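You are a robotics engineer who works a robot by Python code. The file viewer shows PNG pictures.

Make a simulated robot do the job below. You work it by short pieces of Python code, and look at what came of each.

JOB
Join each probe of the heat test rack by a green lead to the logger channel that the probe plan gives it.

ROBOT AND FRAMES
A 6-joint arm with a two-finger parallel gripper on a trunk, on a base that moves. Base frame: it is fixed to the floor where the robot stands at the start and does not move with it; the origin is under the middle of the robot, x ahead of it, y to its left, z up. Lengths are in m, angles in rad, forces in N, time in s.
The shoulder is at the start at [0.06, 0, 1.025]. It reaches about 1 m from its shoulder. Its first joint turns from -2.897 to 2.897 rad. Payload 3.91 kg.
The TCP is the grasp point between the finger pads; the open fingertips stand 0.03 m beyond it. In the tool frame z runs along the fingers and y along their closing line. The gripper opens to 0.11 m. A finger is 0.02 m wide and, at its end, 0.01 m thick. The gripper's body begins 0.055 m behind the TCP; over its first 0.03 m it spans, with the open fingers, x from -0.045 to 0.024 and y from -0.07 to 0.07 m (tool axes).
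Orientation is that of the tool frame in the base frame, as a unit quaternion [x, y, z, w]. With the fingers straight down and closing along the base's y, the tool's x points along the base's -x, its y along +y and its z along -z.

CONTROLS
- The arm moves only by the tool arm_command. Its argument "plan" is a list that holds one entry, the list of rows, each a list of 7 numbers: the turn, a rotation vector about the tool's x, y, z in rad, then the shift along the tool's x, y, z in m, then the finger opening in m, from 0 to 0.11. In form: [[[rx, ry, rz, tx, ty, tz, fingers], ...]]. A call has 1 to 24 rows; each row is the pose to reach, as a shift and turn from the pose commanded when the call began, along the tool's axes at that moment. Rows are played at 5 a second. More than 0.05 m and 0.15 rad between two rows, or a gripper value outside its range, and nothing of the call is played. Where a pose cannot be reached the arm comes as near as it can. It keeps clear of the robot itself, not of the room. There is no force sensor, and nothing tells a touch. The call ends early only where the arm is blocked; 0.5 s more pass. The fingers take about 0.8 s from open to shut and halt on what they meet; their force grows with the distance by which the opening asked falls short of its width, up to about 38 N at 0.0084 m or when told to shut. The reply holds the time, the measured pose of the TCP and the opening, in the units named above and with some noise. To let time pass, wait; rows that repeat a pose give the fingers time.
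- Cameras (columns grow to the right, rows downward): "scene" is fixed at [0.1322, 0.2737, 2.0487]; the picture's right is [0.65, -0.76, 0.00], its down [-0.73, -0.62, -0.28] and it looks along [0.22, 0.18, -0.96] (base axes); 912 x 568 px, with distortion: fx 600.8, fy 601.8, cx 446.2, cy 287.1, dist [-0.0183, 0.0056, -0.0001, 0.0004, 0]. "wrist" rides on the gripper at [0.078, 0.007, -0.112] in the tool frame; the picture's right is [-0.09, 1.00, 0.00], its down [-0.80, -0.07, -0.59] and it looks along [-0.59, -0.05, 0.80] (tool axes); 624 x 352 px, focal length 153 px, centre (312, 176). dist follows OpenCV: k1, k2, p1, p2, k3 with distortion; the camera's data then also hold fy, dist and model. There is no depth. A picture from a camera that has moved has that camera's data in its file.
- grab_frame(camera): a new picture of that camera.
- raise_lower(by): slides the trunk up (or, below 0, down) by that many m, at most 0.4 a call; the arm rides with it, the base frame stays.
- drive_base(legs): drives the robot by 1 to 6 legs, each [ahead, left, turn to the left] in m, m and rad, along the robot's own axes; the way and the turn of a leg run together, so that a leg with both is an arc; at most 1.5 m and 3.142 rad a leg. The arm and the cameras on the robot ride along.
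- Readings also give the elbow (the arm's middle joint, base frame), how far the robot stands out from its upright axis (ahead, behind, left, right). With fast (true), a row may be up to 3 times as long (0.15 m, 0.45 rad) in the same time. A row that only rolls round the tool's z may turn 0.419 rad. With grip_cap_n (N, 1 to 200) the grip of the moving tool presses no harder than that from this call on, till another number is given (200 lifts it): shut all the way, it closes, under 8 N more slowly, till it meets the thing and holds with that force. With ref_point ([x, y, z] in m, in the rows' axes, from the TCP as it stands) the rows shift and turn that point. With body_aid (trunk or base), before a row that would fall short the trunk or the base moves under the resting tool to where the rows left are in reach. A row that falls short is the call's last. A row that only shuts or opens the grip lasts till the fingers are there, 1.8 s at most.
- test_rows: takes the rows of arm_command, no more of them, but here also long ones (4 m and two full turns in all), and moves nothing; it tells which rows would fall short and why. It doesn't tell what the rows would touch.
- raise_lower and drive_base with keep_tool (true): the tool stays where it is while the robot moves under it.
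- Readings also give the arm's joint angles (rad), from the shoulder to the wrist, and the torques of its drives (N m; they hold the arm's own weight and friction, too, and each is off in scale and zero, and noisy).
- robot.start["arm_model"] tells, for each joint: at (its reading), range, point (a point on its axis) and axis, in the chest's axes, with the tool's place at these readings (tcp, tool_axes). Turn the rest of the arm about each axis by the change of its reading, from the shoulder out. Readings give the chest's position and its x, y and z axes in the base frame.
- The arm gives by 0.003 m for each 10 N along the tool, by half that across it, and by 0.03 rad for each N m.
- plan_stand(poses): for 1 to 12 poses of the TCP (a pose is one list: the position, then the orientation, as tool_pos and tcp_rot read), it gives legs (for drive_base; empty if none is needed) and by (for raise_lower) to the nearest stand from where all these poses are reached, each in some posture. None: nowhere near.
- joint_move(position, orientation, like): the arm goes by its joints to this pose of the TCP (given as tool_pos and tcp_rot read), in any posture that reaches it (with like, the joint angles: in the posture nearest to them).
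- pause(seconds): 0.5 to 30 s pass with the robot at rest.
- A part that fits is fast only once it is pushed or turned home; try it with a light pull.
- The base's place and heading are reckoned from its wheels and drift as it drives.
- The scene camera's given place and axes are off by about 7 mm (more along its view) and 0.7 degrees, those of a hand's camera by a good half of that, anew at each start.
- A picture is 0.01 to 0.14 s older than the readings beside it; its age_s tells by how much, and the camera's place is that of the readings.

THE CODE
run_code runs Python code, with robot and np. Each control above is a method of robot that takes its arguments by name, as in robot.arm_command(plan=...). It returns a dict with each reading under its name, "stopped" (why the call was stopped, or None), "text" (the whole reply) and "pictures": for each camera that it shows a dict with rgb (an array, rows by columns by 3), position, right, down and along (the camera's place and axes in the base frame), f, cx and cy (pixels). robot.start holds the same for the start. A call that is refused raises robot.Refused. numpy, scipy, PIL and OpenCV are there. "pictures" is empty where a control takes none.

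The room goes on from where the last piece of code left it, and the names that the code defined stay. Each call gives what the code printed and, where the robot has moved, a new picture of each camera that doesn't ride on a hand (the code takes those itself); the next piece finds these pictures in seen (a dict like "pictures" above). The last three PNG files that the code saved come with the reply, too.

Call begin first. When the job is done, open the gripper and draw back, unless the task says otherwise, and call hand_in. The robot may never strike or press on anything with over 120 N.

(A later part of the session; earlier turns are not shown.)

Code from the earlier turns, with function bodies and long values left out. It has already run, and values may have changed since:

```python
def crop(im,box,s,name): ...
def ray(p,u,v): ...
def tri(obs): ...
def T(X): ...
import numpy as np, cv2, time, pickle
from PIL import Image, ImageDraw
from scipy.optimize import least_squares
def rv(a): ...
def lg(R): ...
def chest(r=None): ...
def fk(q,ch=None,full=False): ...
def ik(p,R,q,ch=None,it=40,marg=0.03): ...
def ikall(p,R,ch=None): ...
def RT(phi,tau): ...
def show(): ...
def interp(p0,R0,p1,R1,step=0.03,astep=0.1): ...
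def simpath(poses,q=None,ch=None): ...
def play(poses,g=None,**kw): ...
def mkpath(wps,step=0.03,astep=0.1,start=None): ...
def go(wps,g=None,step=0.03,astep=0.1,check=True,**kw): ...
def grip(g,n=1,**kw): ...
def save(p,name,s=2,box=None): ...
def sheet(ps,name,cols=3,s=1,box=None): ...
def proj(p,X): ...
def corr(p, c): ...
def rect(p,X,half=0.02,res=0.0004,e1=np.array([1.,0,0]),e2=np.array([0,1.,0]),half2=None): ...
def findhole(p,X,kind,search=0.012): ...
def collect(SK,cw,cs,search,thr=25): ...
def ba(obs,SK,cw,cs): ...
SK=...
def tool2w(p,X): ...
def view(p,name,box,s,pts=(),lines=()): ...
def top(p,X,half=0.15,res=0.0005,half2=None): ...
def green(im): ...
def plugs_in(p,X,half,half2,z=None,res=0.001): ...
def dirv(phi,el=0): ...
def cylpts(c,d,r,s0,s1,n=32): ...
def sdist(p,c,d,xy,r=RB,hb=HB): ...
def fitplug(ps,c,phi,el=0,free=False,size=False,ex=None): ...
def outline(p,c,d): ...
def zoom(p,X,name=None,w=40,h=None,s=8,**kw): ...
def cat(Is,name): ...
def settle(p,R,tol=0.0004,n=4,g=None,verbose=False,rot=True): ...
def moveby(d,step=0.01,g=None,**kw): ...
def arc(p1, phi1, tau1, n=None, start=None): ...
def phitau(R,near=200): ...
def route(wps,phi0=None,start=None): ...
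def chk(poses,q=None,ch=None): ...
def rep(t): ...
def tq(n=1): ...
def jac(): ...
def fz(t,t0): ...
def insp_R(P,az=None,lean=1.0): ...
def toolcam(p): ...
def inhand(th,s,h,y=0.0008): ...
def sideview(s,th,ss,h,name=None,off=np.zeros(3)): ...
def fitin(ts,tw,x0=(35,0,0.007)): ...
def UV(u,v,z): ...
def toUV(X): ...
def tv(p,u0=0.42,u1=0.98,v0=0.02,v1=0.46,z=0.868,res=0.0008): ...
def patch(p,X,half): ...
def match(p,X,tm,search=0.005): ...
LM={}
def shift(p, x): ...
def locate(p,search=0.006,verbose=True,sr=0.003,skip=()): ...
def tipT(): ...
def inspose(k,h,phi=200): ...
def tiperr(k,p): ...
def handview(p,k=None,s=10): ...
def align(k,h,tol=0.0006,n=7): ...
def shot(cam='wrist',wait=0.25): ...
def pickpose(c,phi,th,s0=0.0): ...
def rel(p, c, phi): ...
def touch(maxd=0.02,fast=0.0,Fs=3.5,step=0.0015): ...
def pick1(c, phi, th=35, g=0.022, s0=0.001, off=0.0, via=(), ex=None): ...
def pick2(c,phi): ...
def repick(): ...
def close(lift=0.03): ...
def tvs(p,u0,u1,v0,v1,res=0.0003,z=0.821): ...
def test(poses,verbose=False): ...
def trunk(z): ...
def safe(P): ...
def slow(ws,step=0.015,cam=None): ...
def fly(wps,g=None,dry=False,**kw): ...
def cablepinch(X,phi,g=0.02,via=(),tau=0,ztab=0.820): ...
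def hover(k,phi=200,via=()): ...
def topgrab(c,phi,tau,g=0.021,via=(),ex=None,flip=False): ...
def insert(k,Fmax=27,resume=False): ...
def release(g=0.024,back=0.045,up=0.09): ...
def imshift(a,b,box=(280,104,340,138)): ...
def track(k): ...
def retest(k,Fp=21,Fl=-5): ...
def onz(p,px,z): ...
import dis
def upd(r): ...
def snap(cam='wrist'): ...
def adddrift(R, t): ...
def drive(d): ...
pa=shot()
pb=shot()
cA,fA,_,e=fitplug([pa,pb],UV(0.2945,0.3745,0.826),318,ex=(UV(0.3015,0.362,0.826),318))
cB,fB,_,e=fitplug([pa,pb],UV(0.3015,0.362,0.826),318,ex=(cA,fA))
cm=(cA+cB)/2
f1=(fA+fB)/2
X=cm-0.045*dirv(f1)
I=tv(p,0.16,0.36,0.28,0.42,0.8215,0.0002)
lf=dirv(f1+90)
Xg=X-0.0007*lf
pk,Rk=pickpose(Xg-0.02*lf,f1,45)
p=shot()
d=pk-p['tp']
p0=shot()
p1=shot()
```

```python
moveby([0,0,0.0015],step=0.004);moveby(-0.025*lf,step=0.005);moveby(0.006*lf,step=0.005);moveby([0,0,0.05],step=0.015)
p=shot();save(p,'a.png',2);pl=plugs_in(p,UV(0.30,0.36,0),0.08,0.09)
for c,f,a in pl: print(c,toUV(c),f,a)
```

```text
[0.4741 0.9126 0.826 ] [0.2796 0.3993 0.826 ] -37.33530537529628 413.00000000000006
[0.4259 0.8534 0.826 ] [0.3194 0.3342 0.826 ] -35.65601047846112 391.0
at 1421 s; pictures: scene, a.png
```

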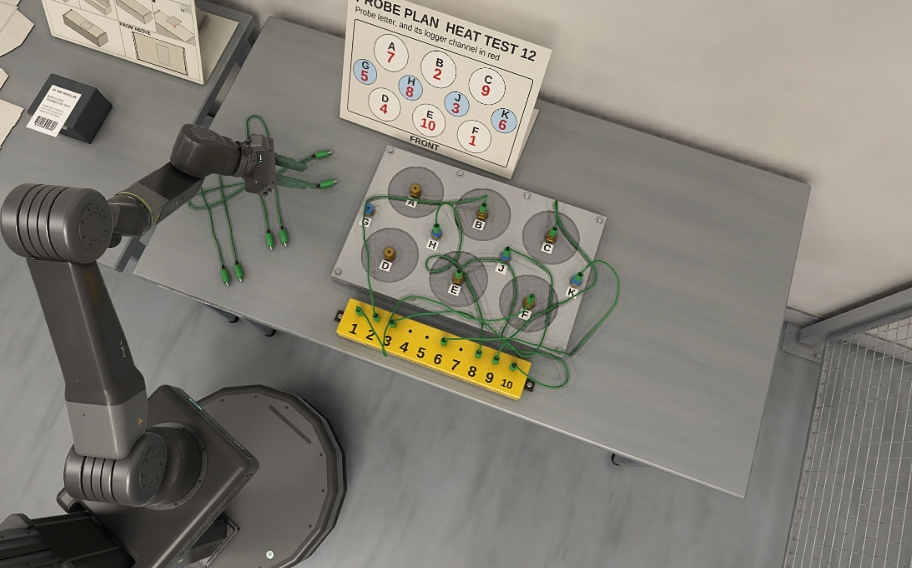

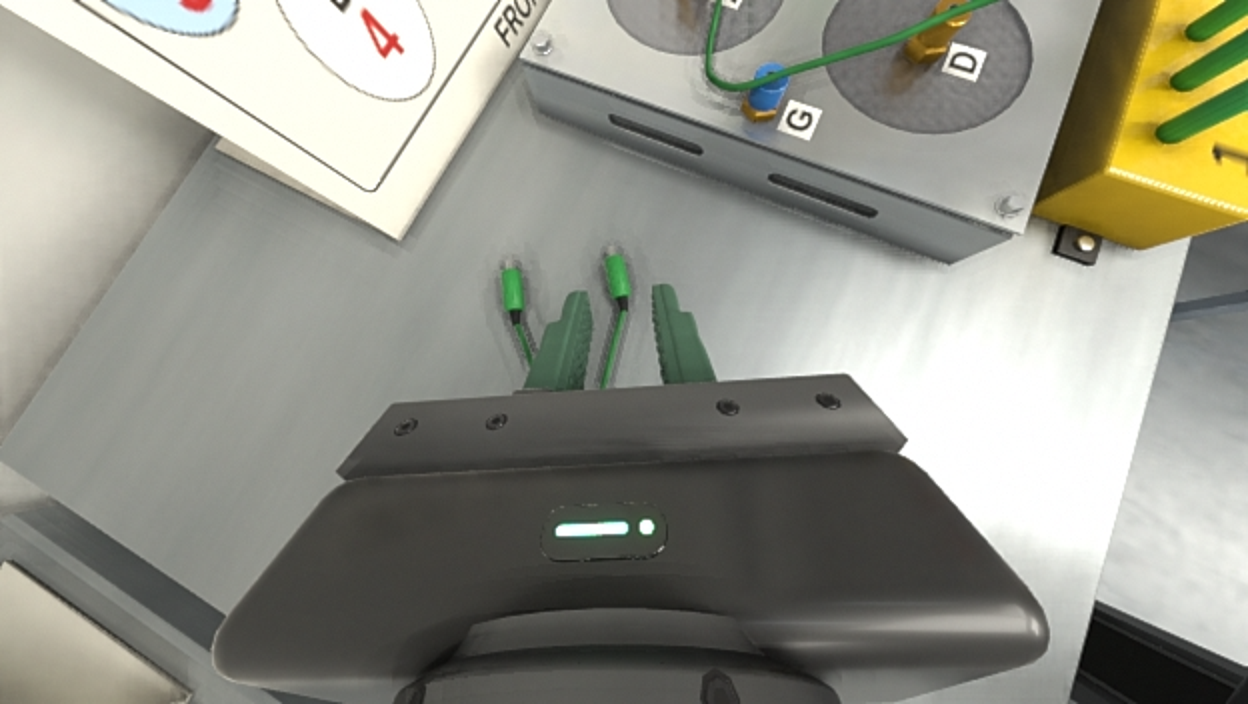

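```python
c,f,_,e=fitplug([p],pl[0][0],pl[0][1]);f%=360;print(toUV(c),f,e)
pick1(c,f,th=37,g=0.022)
```

```text
[0.2794 0.399  0.826 ] 322.78989535529877 0.054598939029565974
  seen [0.4716 0.911  0.826 ] 323.2 rms 0.13 moved [-2.1 -1.7  0. ]
  touch [0.0, -0.1, -0.3, 0.5, 3.8] c1z 0.821
  at touch: along,side,up [-0.8  1.1  7.8] dphi -0.0 rms 0.12
at 1429 s; pictures: scene, a.png
```

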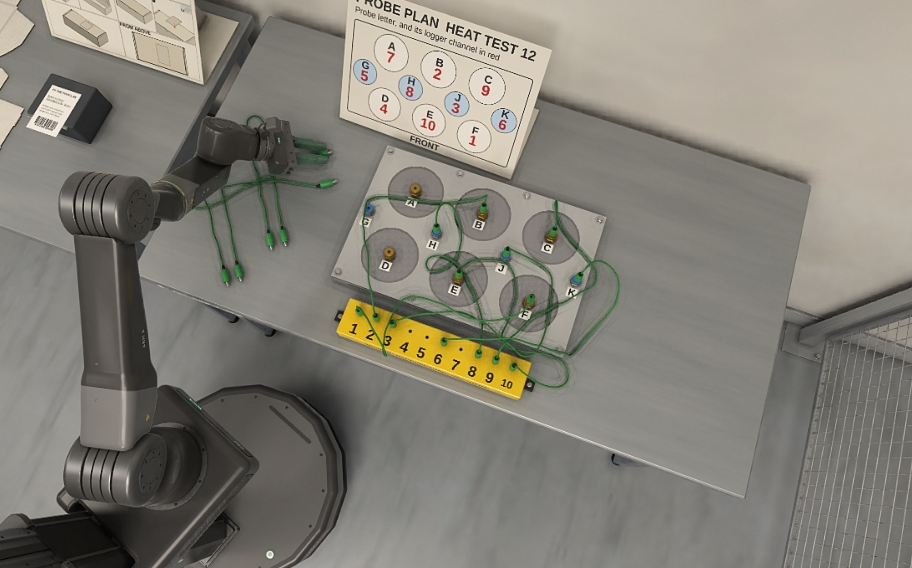

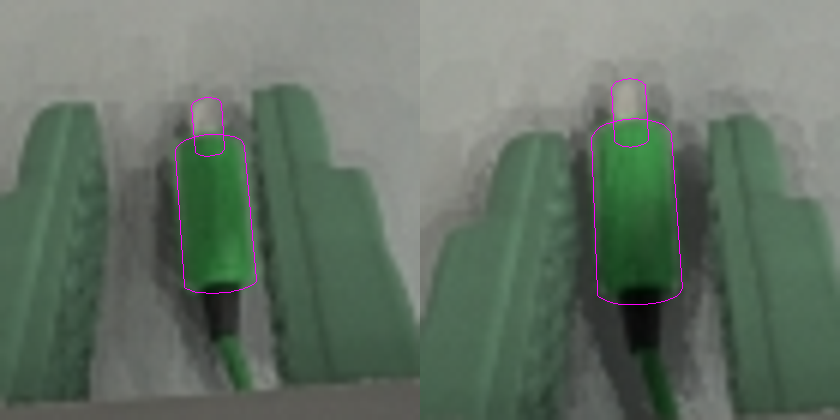

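```python
repick()
```

```text
touch [-0.2, -0.0, 1.4, 7.3] c1z 0.8208
  at touch: along,side,up [ 1.4 -0.3  7.8] dphi -0.1 rms 0.11
at 1434 s; pictures: scene, a.png
```

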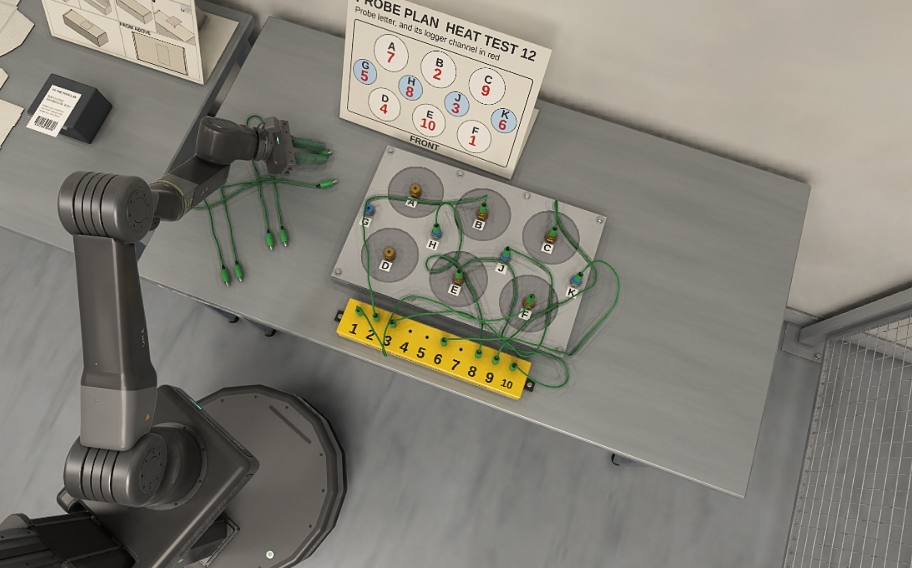

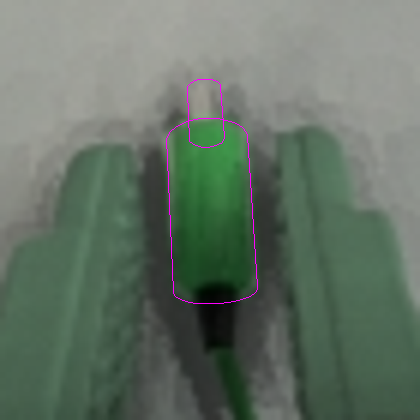

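```python
close()
fly([(UV(0.30,0.37,0.96),315,25),(UV(0.34,0.36,1.0),290,0),(UV(0.40,0.37,1.02),220,-15),(UV(0.46,0.37,1.01),185,-33)])
s=shot('scene');p=shot();save(p,'a.png',2)
```

```text
width 0.0123 0.0123 {'th': np.float64(36.892121367530095), 's': np.float64(0.0013844515243344798), 'h': 0.0078, 'y': 0.0005}
at 1445 s; pictures: scene, b.png, a.png
```

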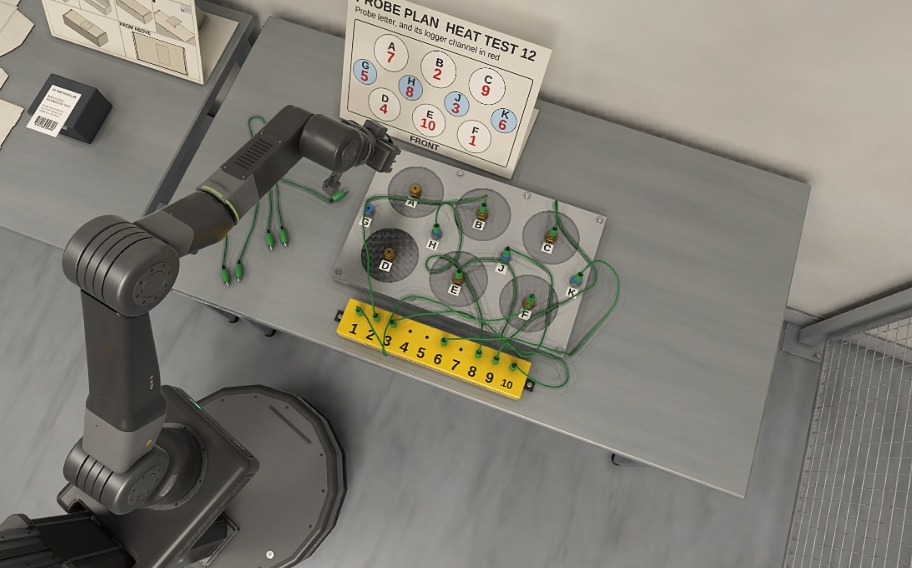

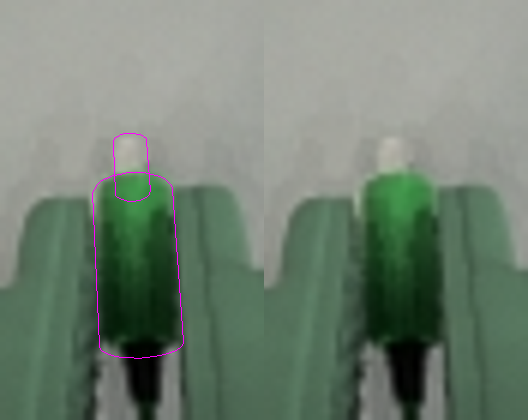

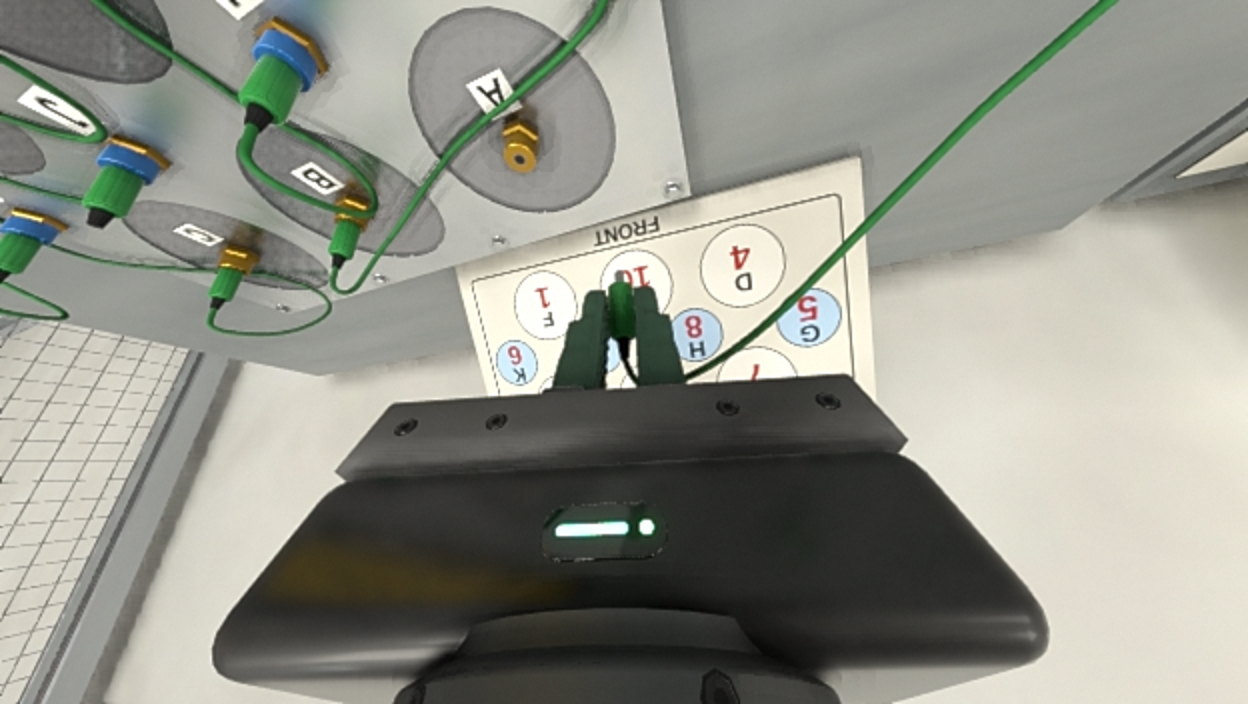

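```python
trunk(0.96)
hover('A',phi=185)
```

```text
trunk 0.9607937171640295 q [-0.159  0.789  0.977 -0.054  0.801  0.094]
  loc n=3/3 med=0.05 corr(mm) [ 0.4 -1.3 -1. ] rot [ 1.9 -3.9 -0.6] sd [0.12 0.11 0.17]
[ 1.6544  3.2332 10.7065]
at 1449 s; pictures: scene, c.png
```

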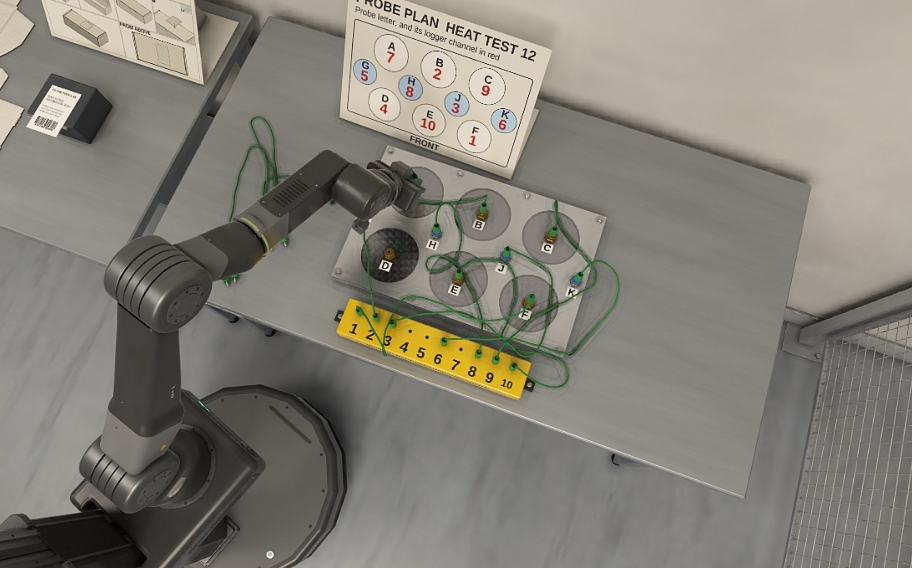

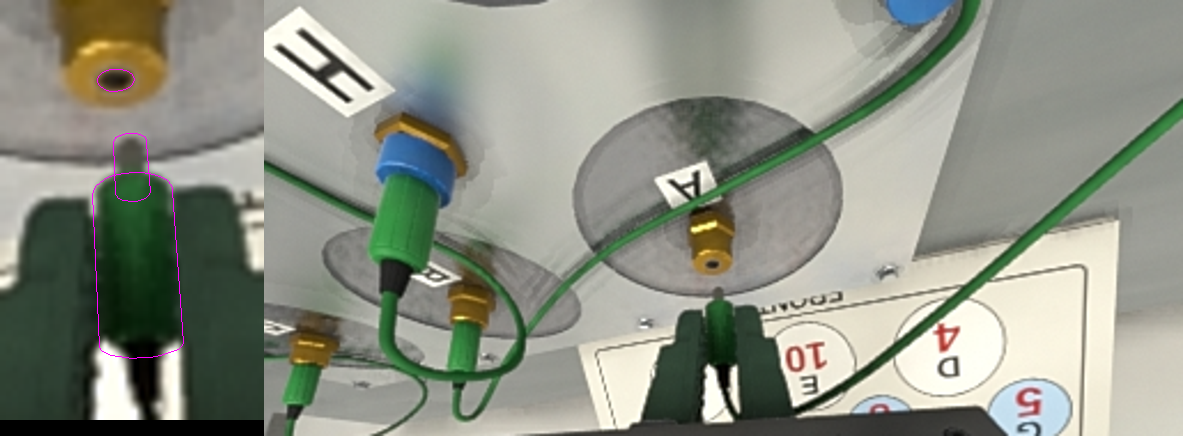

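```python
insert('A')
```

```text
loc n=3/3 med=0.04 corr(mm) [ 0.5 -1.3 -1. ] rot [ 1.7 -3.4 -0.9] sd [0.12 0.11 0.17]
  align [ 1.6  3.4 10.9]
  align [ 0.2 -1.1  4.5]
locate: too few ['_H']
  align [-0.2 -0.3  3.5]
locate: too few ['_H']
Traceback (most recent call last):
  File "code139", line 1, in <module>
    insert('A')
    ~~~~~~^^^^^
RuntimeError: too few landmarks
at 1451 s; pictures: scene
```

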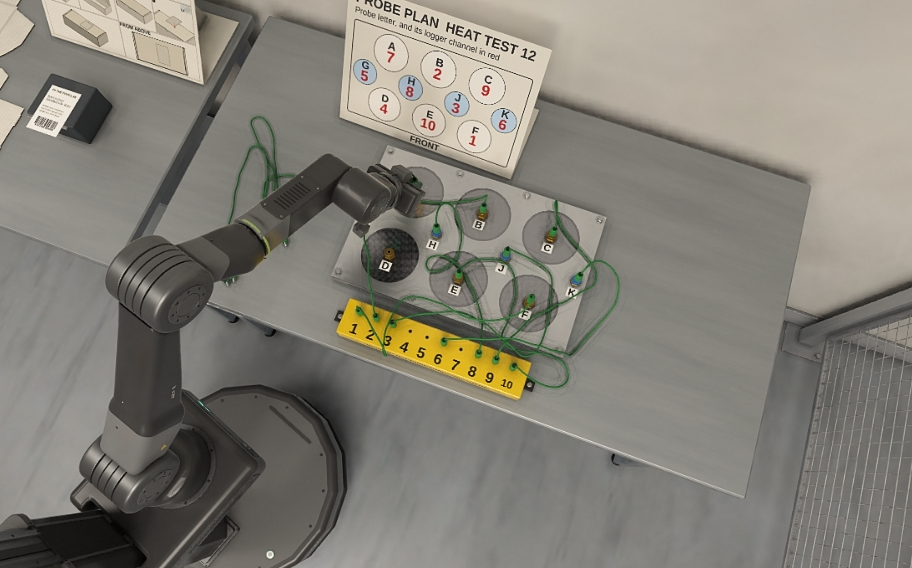

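```python
moveby([0,0,0.009],step=0.004);p=locate(shot());print(tiperr('A',p)[1])
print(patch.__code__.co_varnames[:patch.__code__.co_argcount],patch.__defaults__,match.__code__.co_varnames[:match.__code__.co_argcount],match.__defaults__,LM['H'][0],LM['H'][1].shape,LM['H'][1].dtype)
dis.dis(patch);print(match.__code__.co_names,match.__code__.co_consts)
save(p,'a.png',3,(62,0,562,200))
```

```text
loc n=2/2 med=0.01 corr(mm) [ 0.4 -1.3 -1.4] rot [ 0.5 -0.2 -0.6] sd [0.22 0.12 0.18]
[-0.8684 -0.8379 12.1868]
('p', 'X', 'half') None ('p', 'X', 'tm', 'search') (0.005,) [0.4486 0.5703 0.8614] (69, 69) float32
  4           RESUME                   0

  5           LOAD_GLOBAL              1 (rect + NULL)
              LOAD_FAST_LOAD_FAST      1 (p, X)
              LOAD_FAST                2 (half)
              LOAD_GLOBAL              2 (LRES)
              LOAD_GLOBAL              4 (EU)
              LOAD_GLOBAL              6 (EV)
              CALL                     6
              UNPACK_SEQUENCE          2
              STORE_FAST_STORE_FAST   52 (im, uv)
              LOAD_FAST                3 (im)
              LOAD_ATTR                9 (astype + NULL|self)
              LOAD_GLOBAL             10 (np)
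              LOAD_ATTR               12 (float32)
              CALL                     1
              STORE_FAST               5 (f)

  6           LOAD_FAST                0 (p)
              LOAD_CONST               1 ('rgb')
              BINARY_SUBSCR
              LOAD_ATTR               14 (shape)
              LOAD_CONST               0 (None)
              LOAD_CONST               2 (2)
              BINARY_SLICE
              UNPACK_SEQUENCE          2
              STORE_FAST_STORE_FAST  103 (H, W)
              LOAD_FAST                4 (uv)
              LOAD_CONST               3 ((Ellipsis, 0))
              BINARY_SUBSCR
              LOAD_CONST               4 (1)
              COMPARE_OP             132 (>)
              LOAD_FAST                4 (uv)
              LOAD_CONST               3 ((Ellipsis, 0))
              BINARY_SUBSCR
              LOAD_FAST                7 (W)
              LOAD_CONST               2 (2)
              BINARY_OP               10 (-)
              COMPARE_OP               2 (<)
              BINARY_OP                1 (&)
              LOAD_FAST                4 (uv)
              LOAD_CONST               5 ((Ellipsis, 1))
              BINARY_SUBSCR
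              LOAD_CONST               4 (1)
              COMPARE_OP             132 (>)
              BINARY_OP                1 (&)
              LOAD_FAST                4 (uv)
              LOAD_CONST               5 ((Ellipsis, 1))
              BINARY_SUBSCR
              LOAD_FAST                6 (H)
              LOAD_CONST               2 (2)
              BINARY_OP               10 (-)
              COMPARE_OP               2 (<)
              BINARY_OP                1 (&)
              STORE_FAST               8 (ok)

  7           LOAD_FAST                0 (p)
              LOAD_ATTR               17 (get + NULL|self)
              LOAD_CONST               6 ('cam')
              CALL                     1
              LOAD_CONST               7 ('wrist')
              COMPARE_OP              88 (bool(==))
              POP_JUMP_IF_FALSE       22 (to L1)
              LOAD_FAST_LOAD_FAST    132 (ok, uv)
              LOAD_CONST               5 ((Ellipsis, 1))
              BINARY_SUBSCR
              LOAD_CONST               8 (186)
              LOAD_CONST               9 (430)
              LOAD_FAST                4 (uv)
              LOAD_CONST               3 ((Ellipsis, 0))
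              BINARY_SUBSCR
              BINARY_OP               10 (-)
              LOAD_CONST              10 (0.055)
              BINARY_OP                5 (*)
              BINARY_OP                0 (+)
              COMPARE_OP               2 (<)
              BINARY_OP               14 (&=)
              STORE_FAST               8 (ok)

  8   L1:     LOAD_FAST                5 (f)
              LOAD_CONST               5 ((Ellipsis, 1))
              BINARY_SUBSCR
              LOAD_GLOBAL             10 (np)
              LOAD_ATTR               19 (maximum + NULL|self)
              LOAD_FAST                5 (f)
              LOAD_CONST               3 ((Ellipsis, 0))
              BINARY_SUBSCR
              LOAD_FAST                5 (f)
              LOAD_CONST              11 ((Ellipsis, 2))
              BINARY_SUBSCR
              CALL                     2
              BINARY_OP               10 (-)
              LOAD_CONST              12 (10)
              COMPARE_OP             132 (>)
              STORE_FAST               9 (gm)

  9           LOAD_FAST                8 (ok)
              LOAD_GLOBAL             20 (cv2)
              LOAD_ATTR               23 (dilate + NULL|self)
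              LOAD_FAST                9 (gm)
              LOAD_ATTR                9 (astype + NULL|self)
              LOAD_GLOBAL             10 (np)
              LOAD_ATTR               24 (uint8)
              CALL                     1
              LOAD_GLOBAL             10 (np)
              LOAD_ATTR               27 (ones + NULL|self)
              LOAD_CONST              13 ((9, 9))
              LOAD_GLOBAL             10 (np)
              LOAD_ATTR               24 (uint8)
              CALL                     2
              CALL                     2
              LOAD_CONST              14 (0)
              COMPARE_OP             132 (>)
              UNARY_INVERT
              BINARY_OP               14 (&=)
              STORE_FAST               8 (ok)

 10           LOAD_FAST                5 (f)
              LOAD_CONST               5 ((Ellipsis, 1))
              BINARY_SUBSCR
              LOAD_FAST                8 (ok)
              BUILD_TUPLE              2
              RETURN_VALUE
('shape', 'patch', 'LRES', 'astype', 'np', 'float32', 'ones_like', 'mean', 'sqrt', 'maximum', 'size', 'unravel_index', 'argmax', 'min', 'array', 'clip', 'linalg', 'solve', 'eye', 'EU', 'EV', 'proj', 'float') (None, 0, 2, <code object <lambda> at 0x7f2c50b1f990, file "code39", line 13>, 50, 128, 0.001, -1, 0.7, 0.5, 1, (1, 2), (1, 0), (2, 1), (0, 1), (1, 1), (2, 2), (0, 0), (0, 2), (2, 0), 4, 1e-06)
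at 1452 s; pictures: scene, a.png
```

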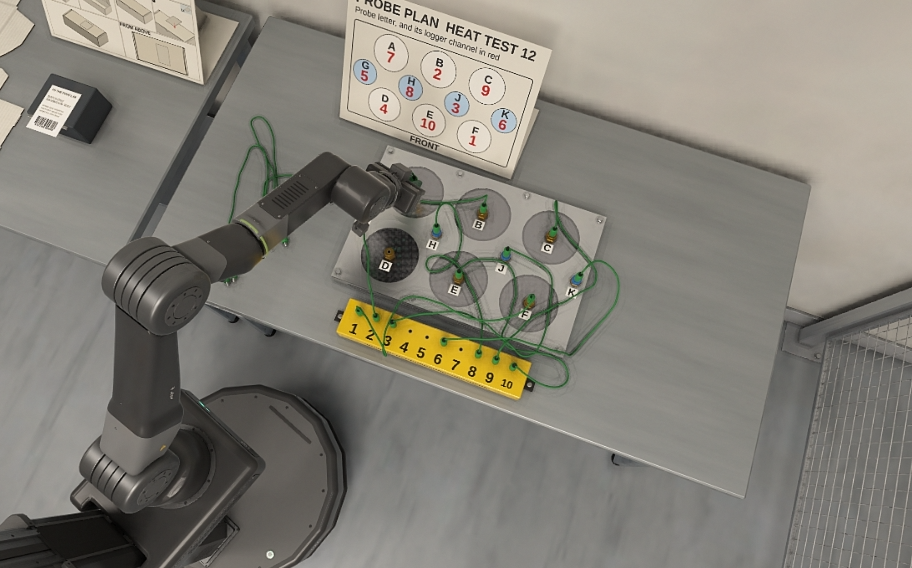

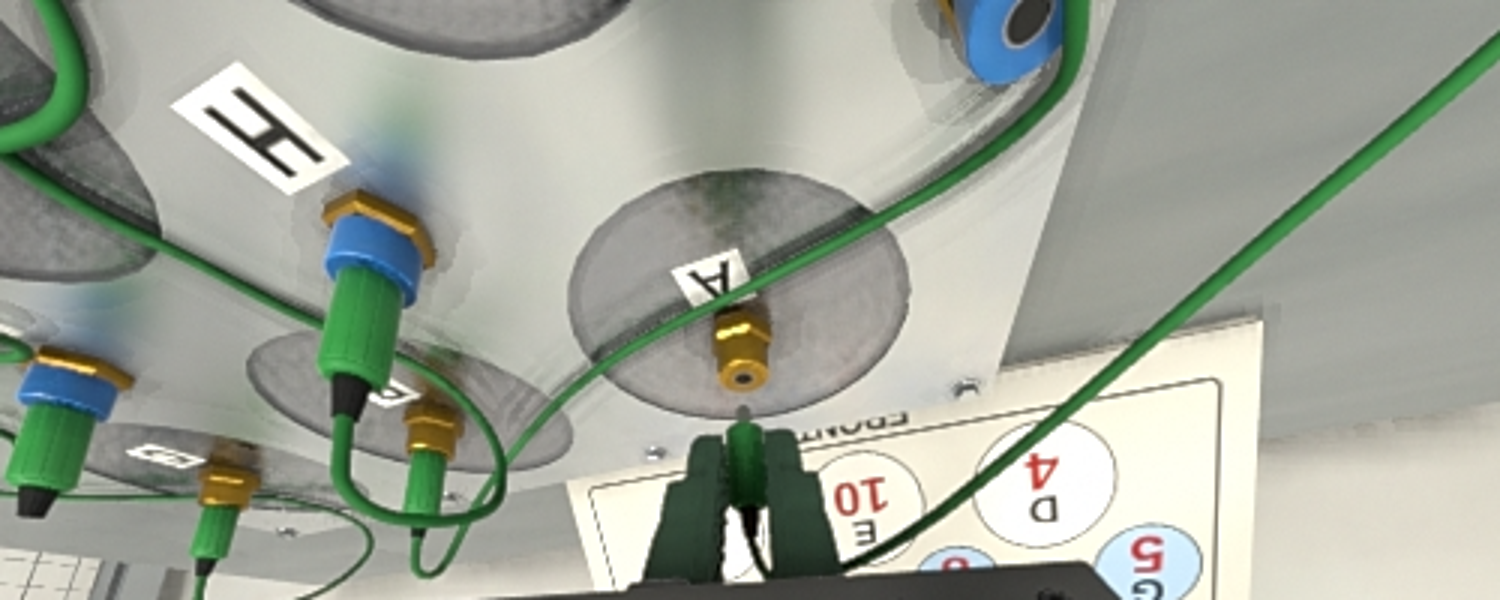

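```python
from scipy.ndimage import map_coordinates
if '_locate0' not in globals(): _locate0=locate
def _okmask(p):
    f=p['rgb'].astype(np.float32);gm=(f[...,1]-np.maximum(f[...,0],f[...,2])>10)|(f[...,2]-f[...,0]>35)
    yy,xx=np.mgrid[:f.shape[0],:f.shape[1]];gm|=(yy>178)|((yy>130)&(xx>270)&(xx<350))|(yy<2)|(xx<2)|(xx>621)
    return ~(cv2.dilate(gm.astype(np.uint8),np.ones((7,7),np.uint8))>0)
def _hp(p,s):
    g=np.log(p['rgb'][...,1].astype(np.float32)+20);return cv2.GaussianBlur(g,(0,0),s)-cv2.GaussianBlur(g,(0,0),s*2+1)
REF={}
def setref(p,z=0.8614):
    yy,xx=np.mgrid[:352,:624];d=p['along']+((xx-p['cx'])/p['f'])[...,None]*p['right']+((yy-p['cy'])/p.get('fy',p['f']))[...,None]*p['down']
    t=(z-p['position'][2])/np.minimum(d[...,2],-1e-6);X=p['position']+t[...,None]*d
    m=np.zeros(xx.shape,bool)
    for k in SK:
        m|=np.linalg.norm((X-LM[k][0])[...,:2],axis=2)<0.013
        if k in tuple('ABCDEF'): r=np.linalg.norm((X-SK[k])[...,:2],axis=2);m|=(r>0.050)&(r<0.064)
    for k in SK:
        if isinstance(k,str):
            for h in (0,0.006,0.012,0.018):
                c=proj(p,SK[k]-[0,0,h]);rad=0.011*p['f']/max(0.02,(SK[k]-p['position'])@p['along']);m&=np.hypot(xx-c[0],yy-c[1])>rad+2
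    h=_hp(p,1.0);gy,gx=np.gradient(h);m&=_okmask(p)&(np.hypot(gx,gy)>0.008)&(np.linalg.norm(X-p['position'],axis=2)<0.22)
    REF.update(X=X[m],I={s:_hp(p,s)[m] for s in (2.0,1.0)},m=m,x=np.zeros(6),p=p);print('ref pts',m.sum())
    im=p['rgb'].copy();im[m]=(255,0,255);return im
def locate2(p,search=None,verbose=True,sr=0.003,skip=()):
    x=REF['x'].copy();ok=_okmask(p)
    for s in (2.0,1.0):
        h=_hp(p,s);uv=np.round(proj(shift(p,x),REF['X'])).astype(int);k=(uv[:,0]>=0)&(uv[:,0]<624)&(uv[:,1]>=0)&(uv[:,1]<352);k[k]=ok[uv[k,1],uv[k,0]]
        X=REF['X'][k];I=REF['I'][s][k]
        def f(x):
            uv=proj(shift(p,x),X);return np.r_[(map_coordinates(h,[uv[:,1],uv[:,0]],order=1,mode='nearest')-I)/0.06,x[:3]/sr,x[3:]/0.004]
        so=least_squares(f,x,loss='cauchy',f_scale=0.7,x_scale=0.001,diff_step=None,max_nfev=25);x=so.x
    uv=proj(shift(p,x),X);cc=np.corrcoef(map_coordinates(h,[uv[:,1],uv[:,0]],order=1,mode='nearest'),I)[0,1]
    o=shift(p,x);o['nloc']=9 if cc>0.8 and k.sum()>150 else 0;o['sd']=np.zeros(3)+0.0001
    if o['nloc']: REF['x']=x
    if verbose or not o['nloc']: print('  loc2 n=%d cc=%.2f'%(k.sum(),cc),((o['tp']-p['tp'])*1000).round(1),(x[:3]*1000).round(1))
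    return o
im=setref(p);Image.fromarray(im[:200,62:562]).resize((1500,600)).save('a.png')
for i in range(2):
    r=shot();print(tiperr('A',locate2(r))[1],tiperr('A',_locate0(r))[1])
    moveby([0,0,0.004 if i==0 else -0.004],step=0.004)
r=shot();print(tiperr('A',locate2(r))[1],tiperr('A',_locate0(r))[1])
```

```text
ref pts 6531
  loc2 n=6497 cc=1.00 [ 0.4 -1.3 -1.4] [ 0.3 -0.4 -0.7]
  loc n=2/2 med=0.01 corr(mm) [ 0.4 -1.3 -1.4] rot [ 0.5 -0.2 -0.6] sd [0.22 0.12 0.18]
[-0.8578 -0.8468 12.1921] [-0.8912 -0.8221 12.1586]
  loc2 n=5953 cc=0.99 [ 1.8  0.1 -1.1] [-0.9  0.3 -2.4]
  loc n=2/2 med=0.01 corr(mm) [ 1.6  0.  -1.1] rot [ 0.4 -0.2 -0.3] sd [0.22 0.12 0.18]
[-1.3908 -0.8332 15.3074] [-1.3761 -0.9905 15.3484]
  loc2 n=6483 cc=1.00 [ 1.3 -0.4 -0. ] [ 0.5 -1.3 -3.3]
  loc n=2/2 med=0.03 corr(mm) [ 1.2 -0.6 -0. ] rot [ 1.8 -1.  -2. ] sd [0.23 0.12 0.19]
[-1.1207 -0.9826 12.2356] [-1.1817 -1.061  12.2306]
at 1453 s; pictures: scene, a.png
```

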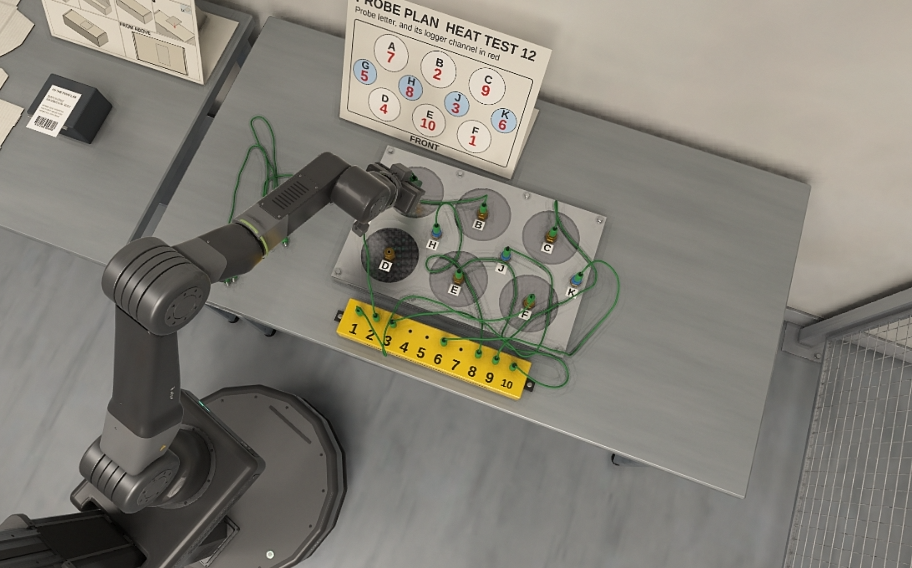

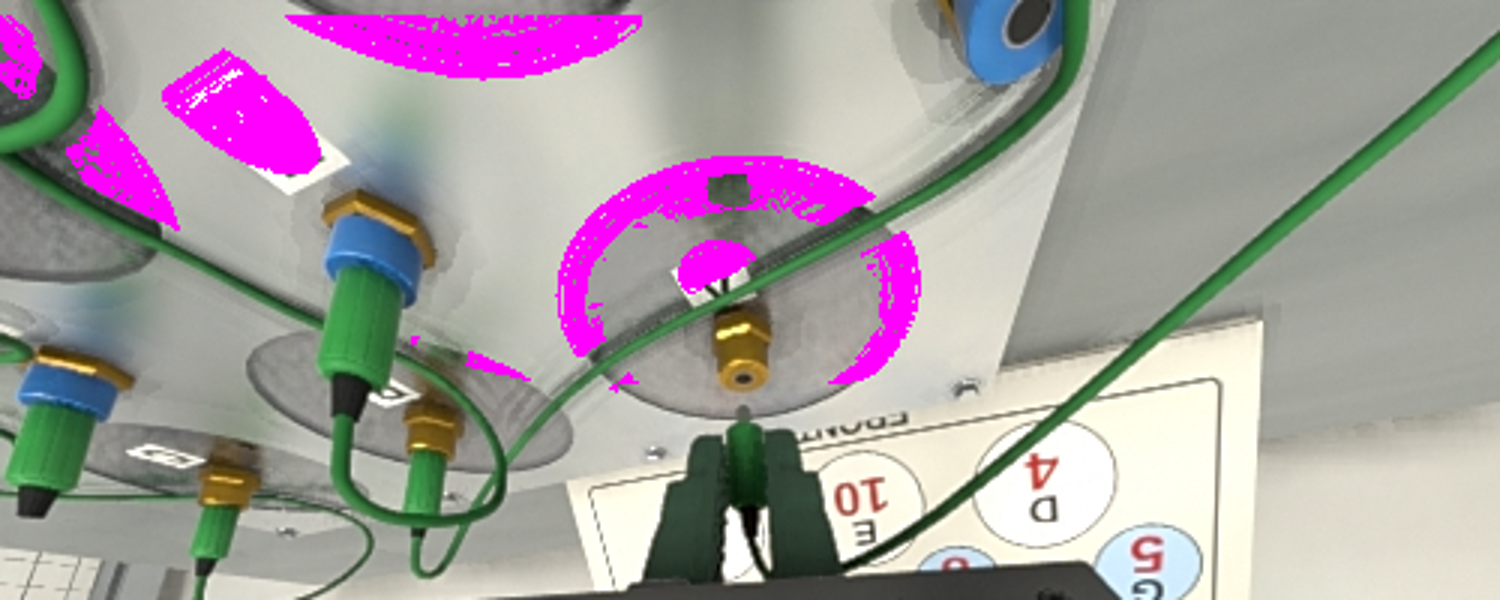

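```python
def insert2(k,**kw):
    global locate
    locate=locate2
    try: insert(k,**kw)
    finally: locate=_locate0
insert2('A')
```

```text
loc2 n=6508 cc=1.00 [ 1.3 -0.4 -0. ] [ 0.6 -1.1 -3.3]
  align [-1.1 -1.  12.2]
  align [ 0.9 -0.3  2.4]
  align [ 0.2 -0.2  3.5]
  push [(-0.3, 0.8, 1.3, -0.4), (-0.0, 0.4, -0.3, 0.8), (-0.0, 0.4, -1.9, 4.0), (-0.0, 0.4, -2.6, 4.8), (-0.0, 0.4, -3.6, 4.6), (-0.1, 0.5, -4.5, 7.7), (-0.1, 0.4, -5.1, 10.0), (-0.1, 0.4, -8.7, 8.4), (-0.1, 0.5, -9.4, 10.5), (-0.1, 0.5, -9.4, 13.2), (-0.1, 0.5, -9.4, 18.6)]
  pull [8.9, 6.0, 6.3, 4.7, 2.9, -6.0] tip [-0.1  0.4 -9.4]
at 1473 s; pictures: scene, c.png
```

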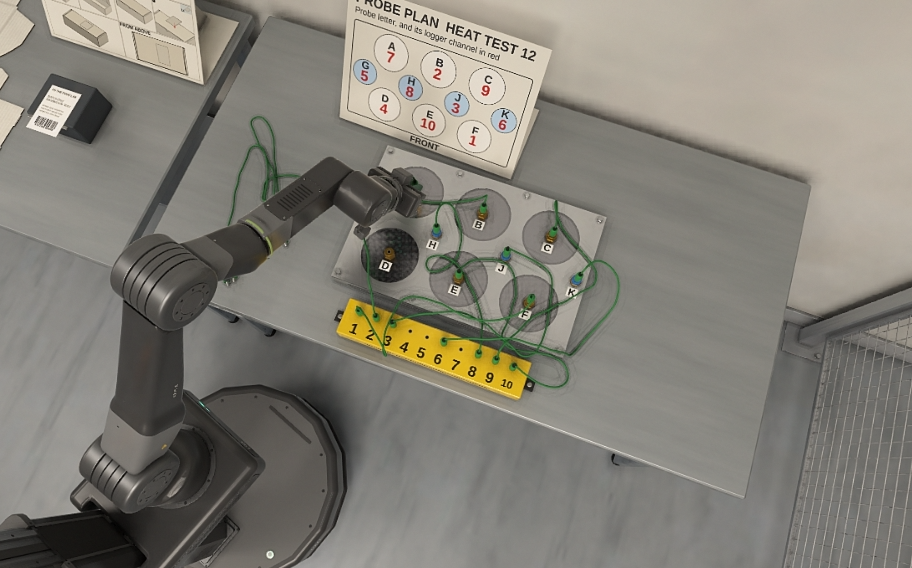

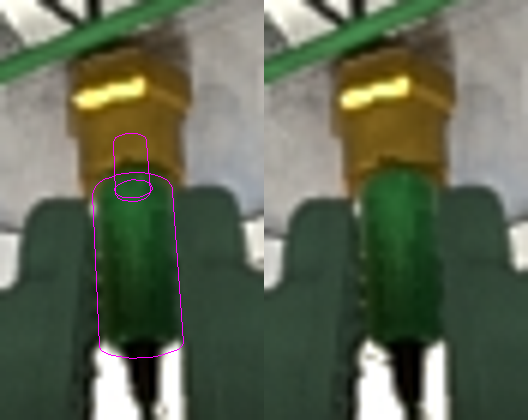

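```python
release(0.022)
fly([(UV(0.36,0.30,1.08),200,-5),(UV(0.22,0.30,1.04),230,5)],g=0.07);p=shot();save(p,'a.png',2)
fly([(UV(0.45,0.15,1.12),200,-10),(UV(0.70,0.05,1.12),190,-10)]);s=shot('scene');zoom(s,UV(0.25,0.28,0.82),'c.png',130,110,4.5)
```

```text
at 1486 s; pictures: scene, b.png, a.png, c.png
```

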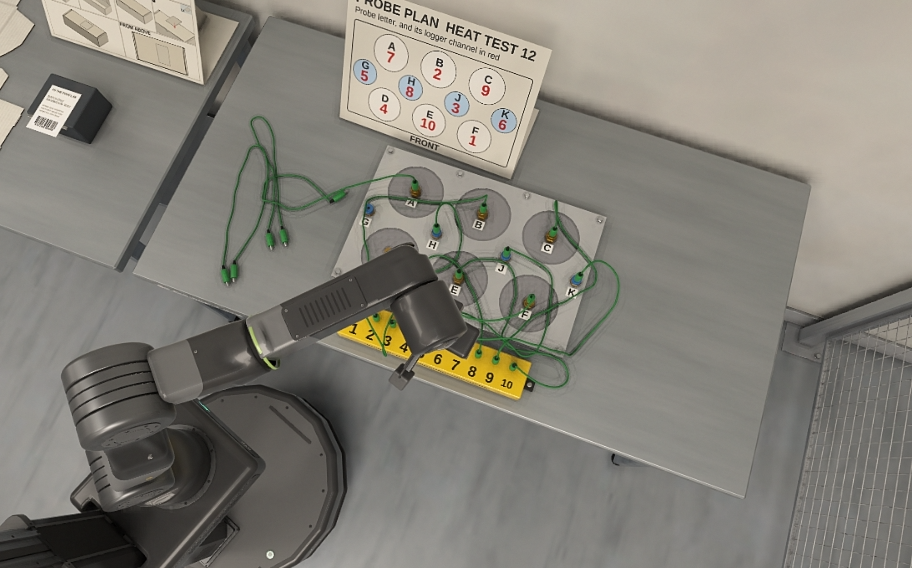

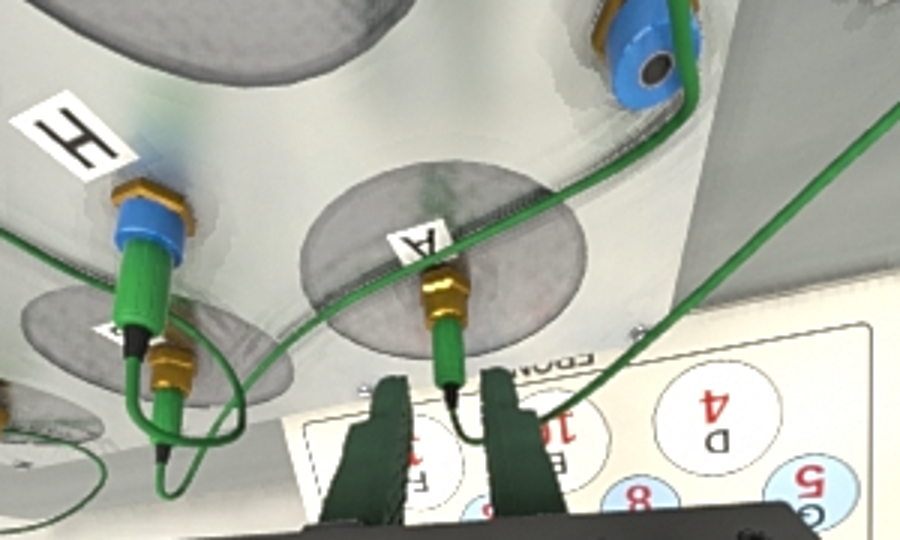

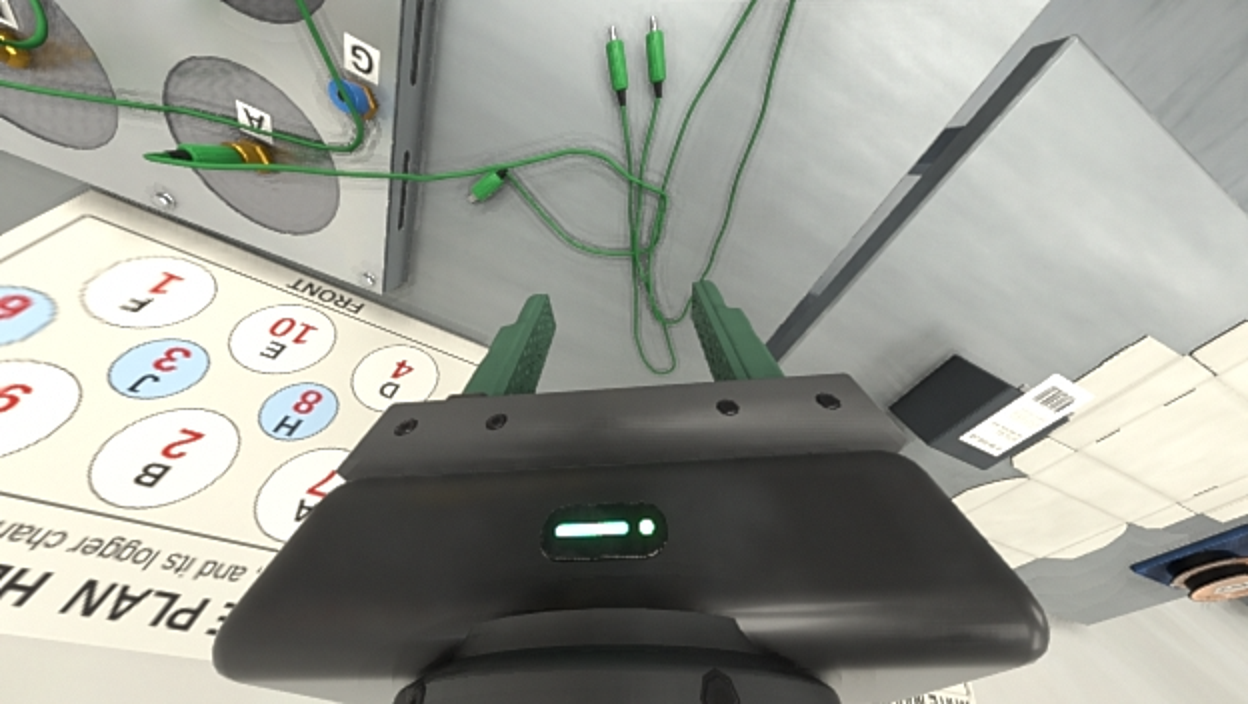

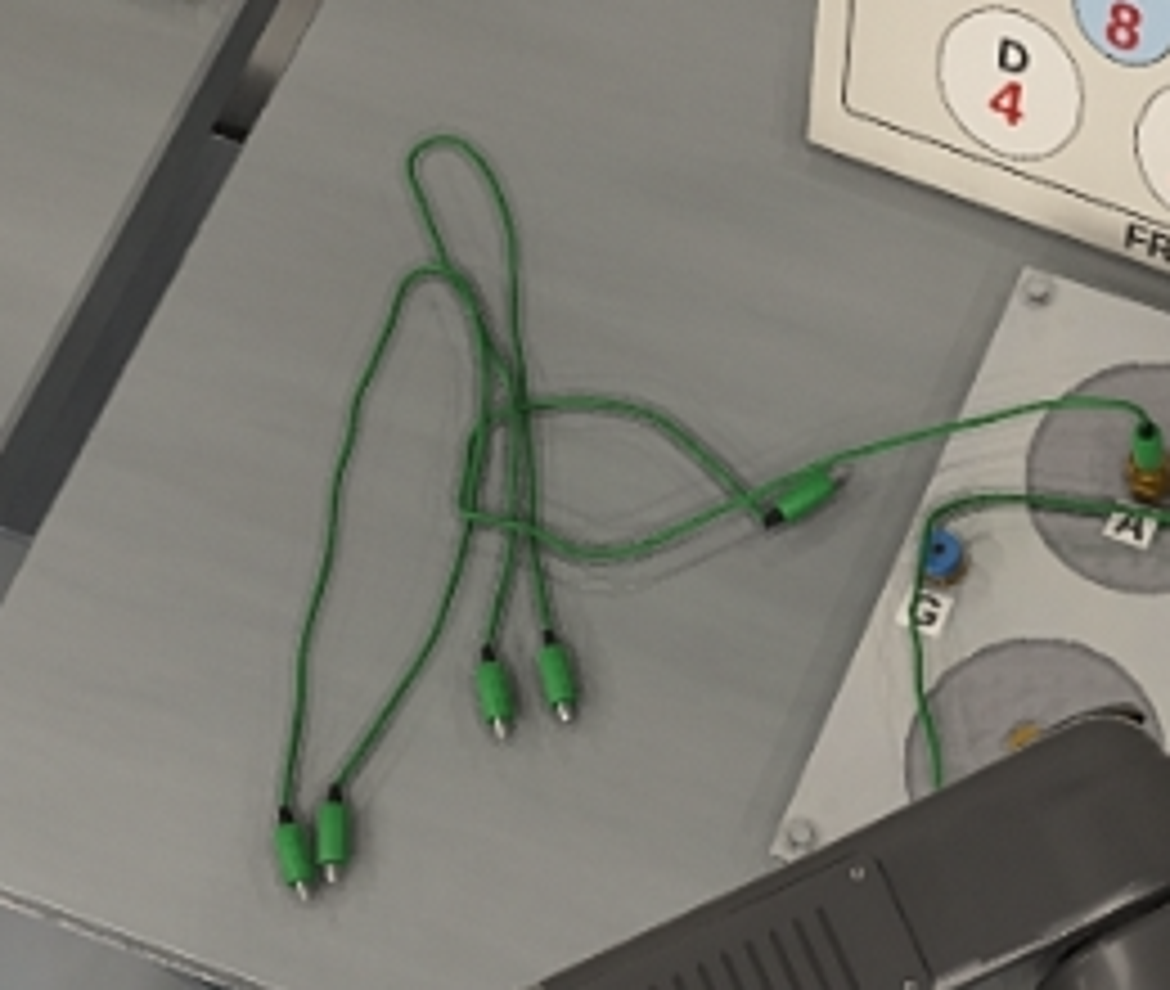

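```python
fly([(UV(0.40,0.15,1.08),200,-10),(UV(0.19,0.30,0.96),220,0)],g=0.1);pa=shot()
fly([(UV(0.20,0.27,0.92),280,20)]);pb=shot()
fly([(UV(0.20,0.30,0.97),200,0),(UV(0.17,0.29,0.92),150,10)]);pc_=shot()
cat([Image.fromarray(tv(q,0.10,0.30,0.18,0.44,0.823,0.0004)) for q in (pa,pb,pc_)],'a.png')
save(pb,'b.png',2.4);save(pc_,'c.png',2.4)
```

```text
at 1502 s; pictures: scene, a.png, b.png, c.png
```

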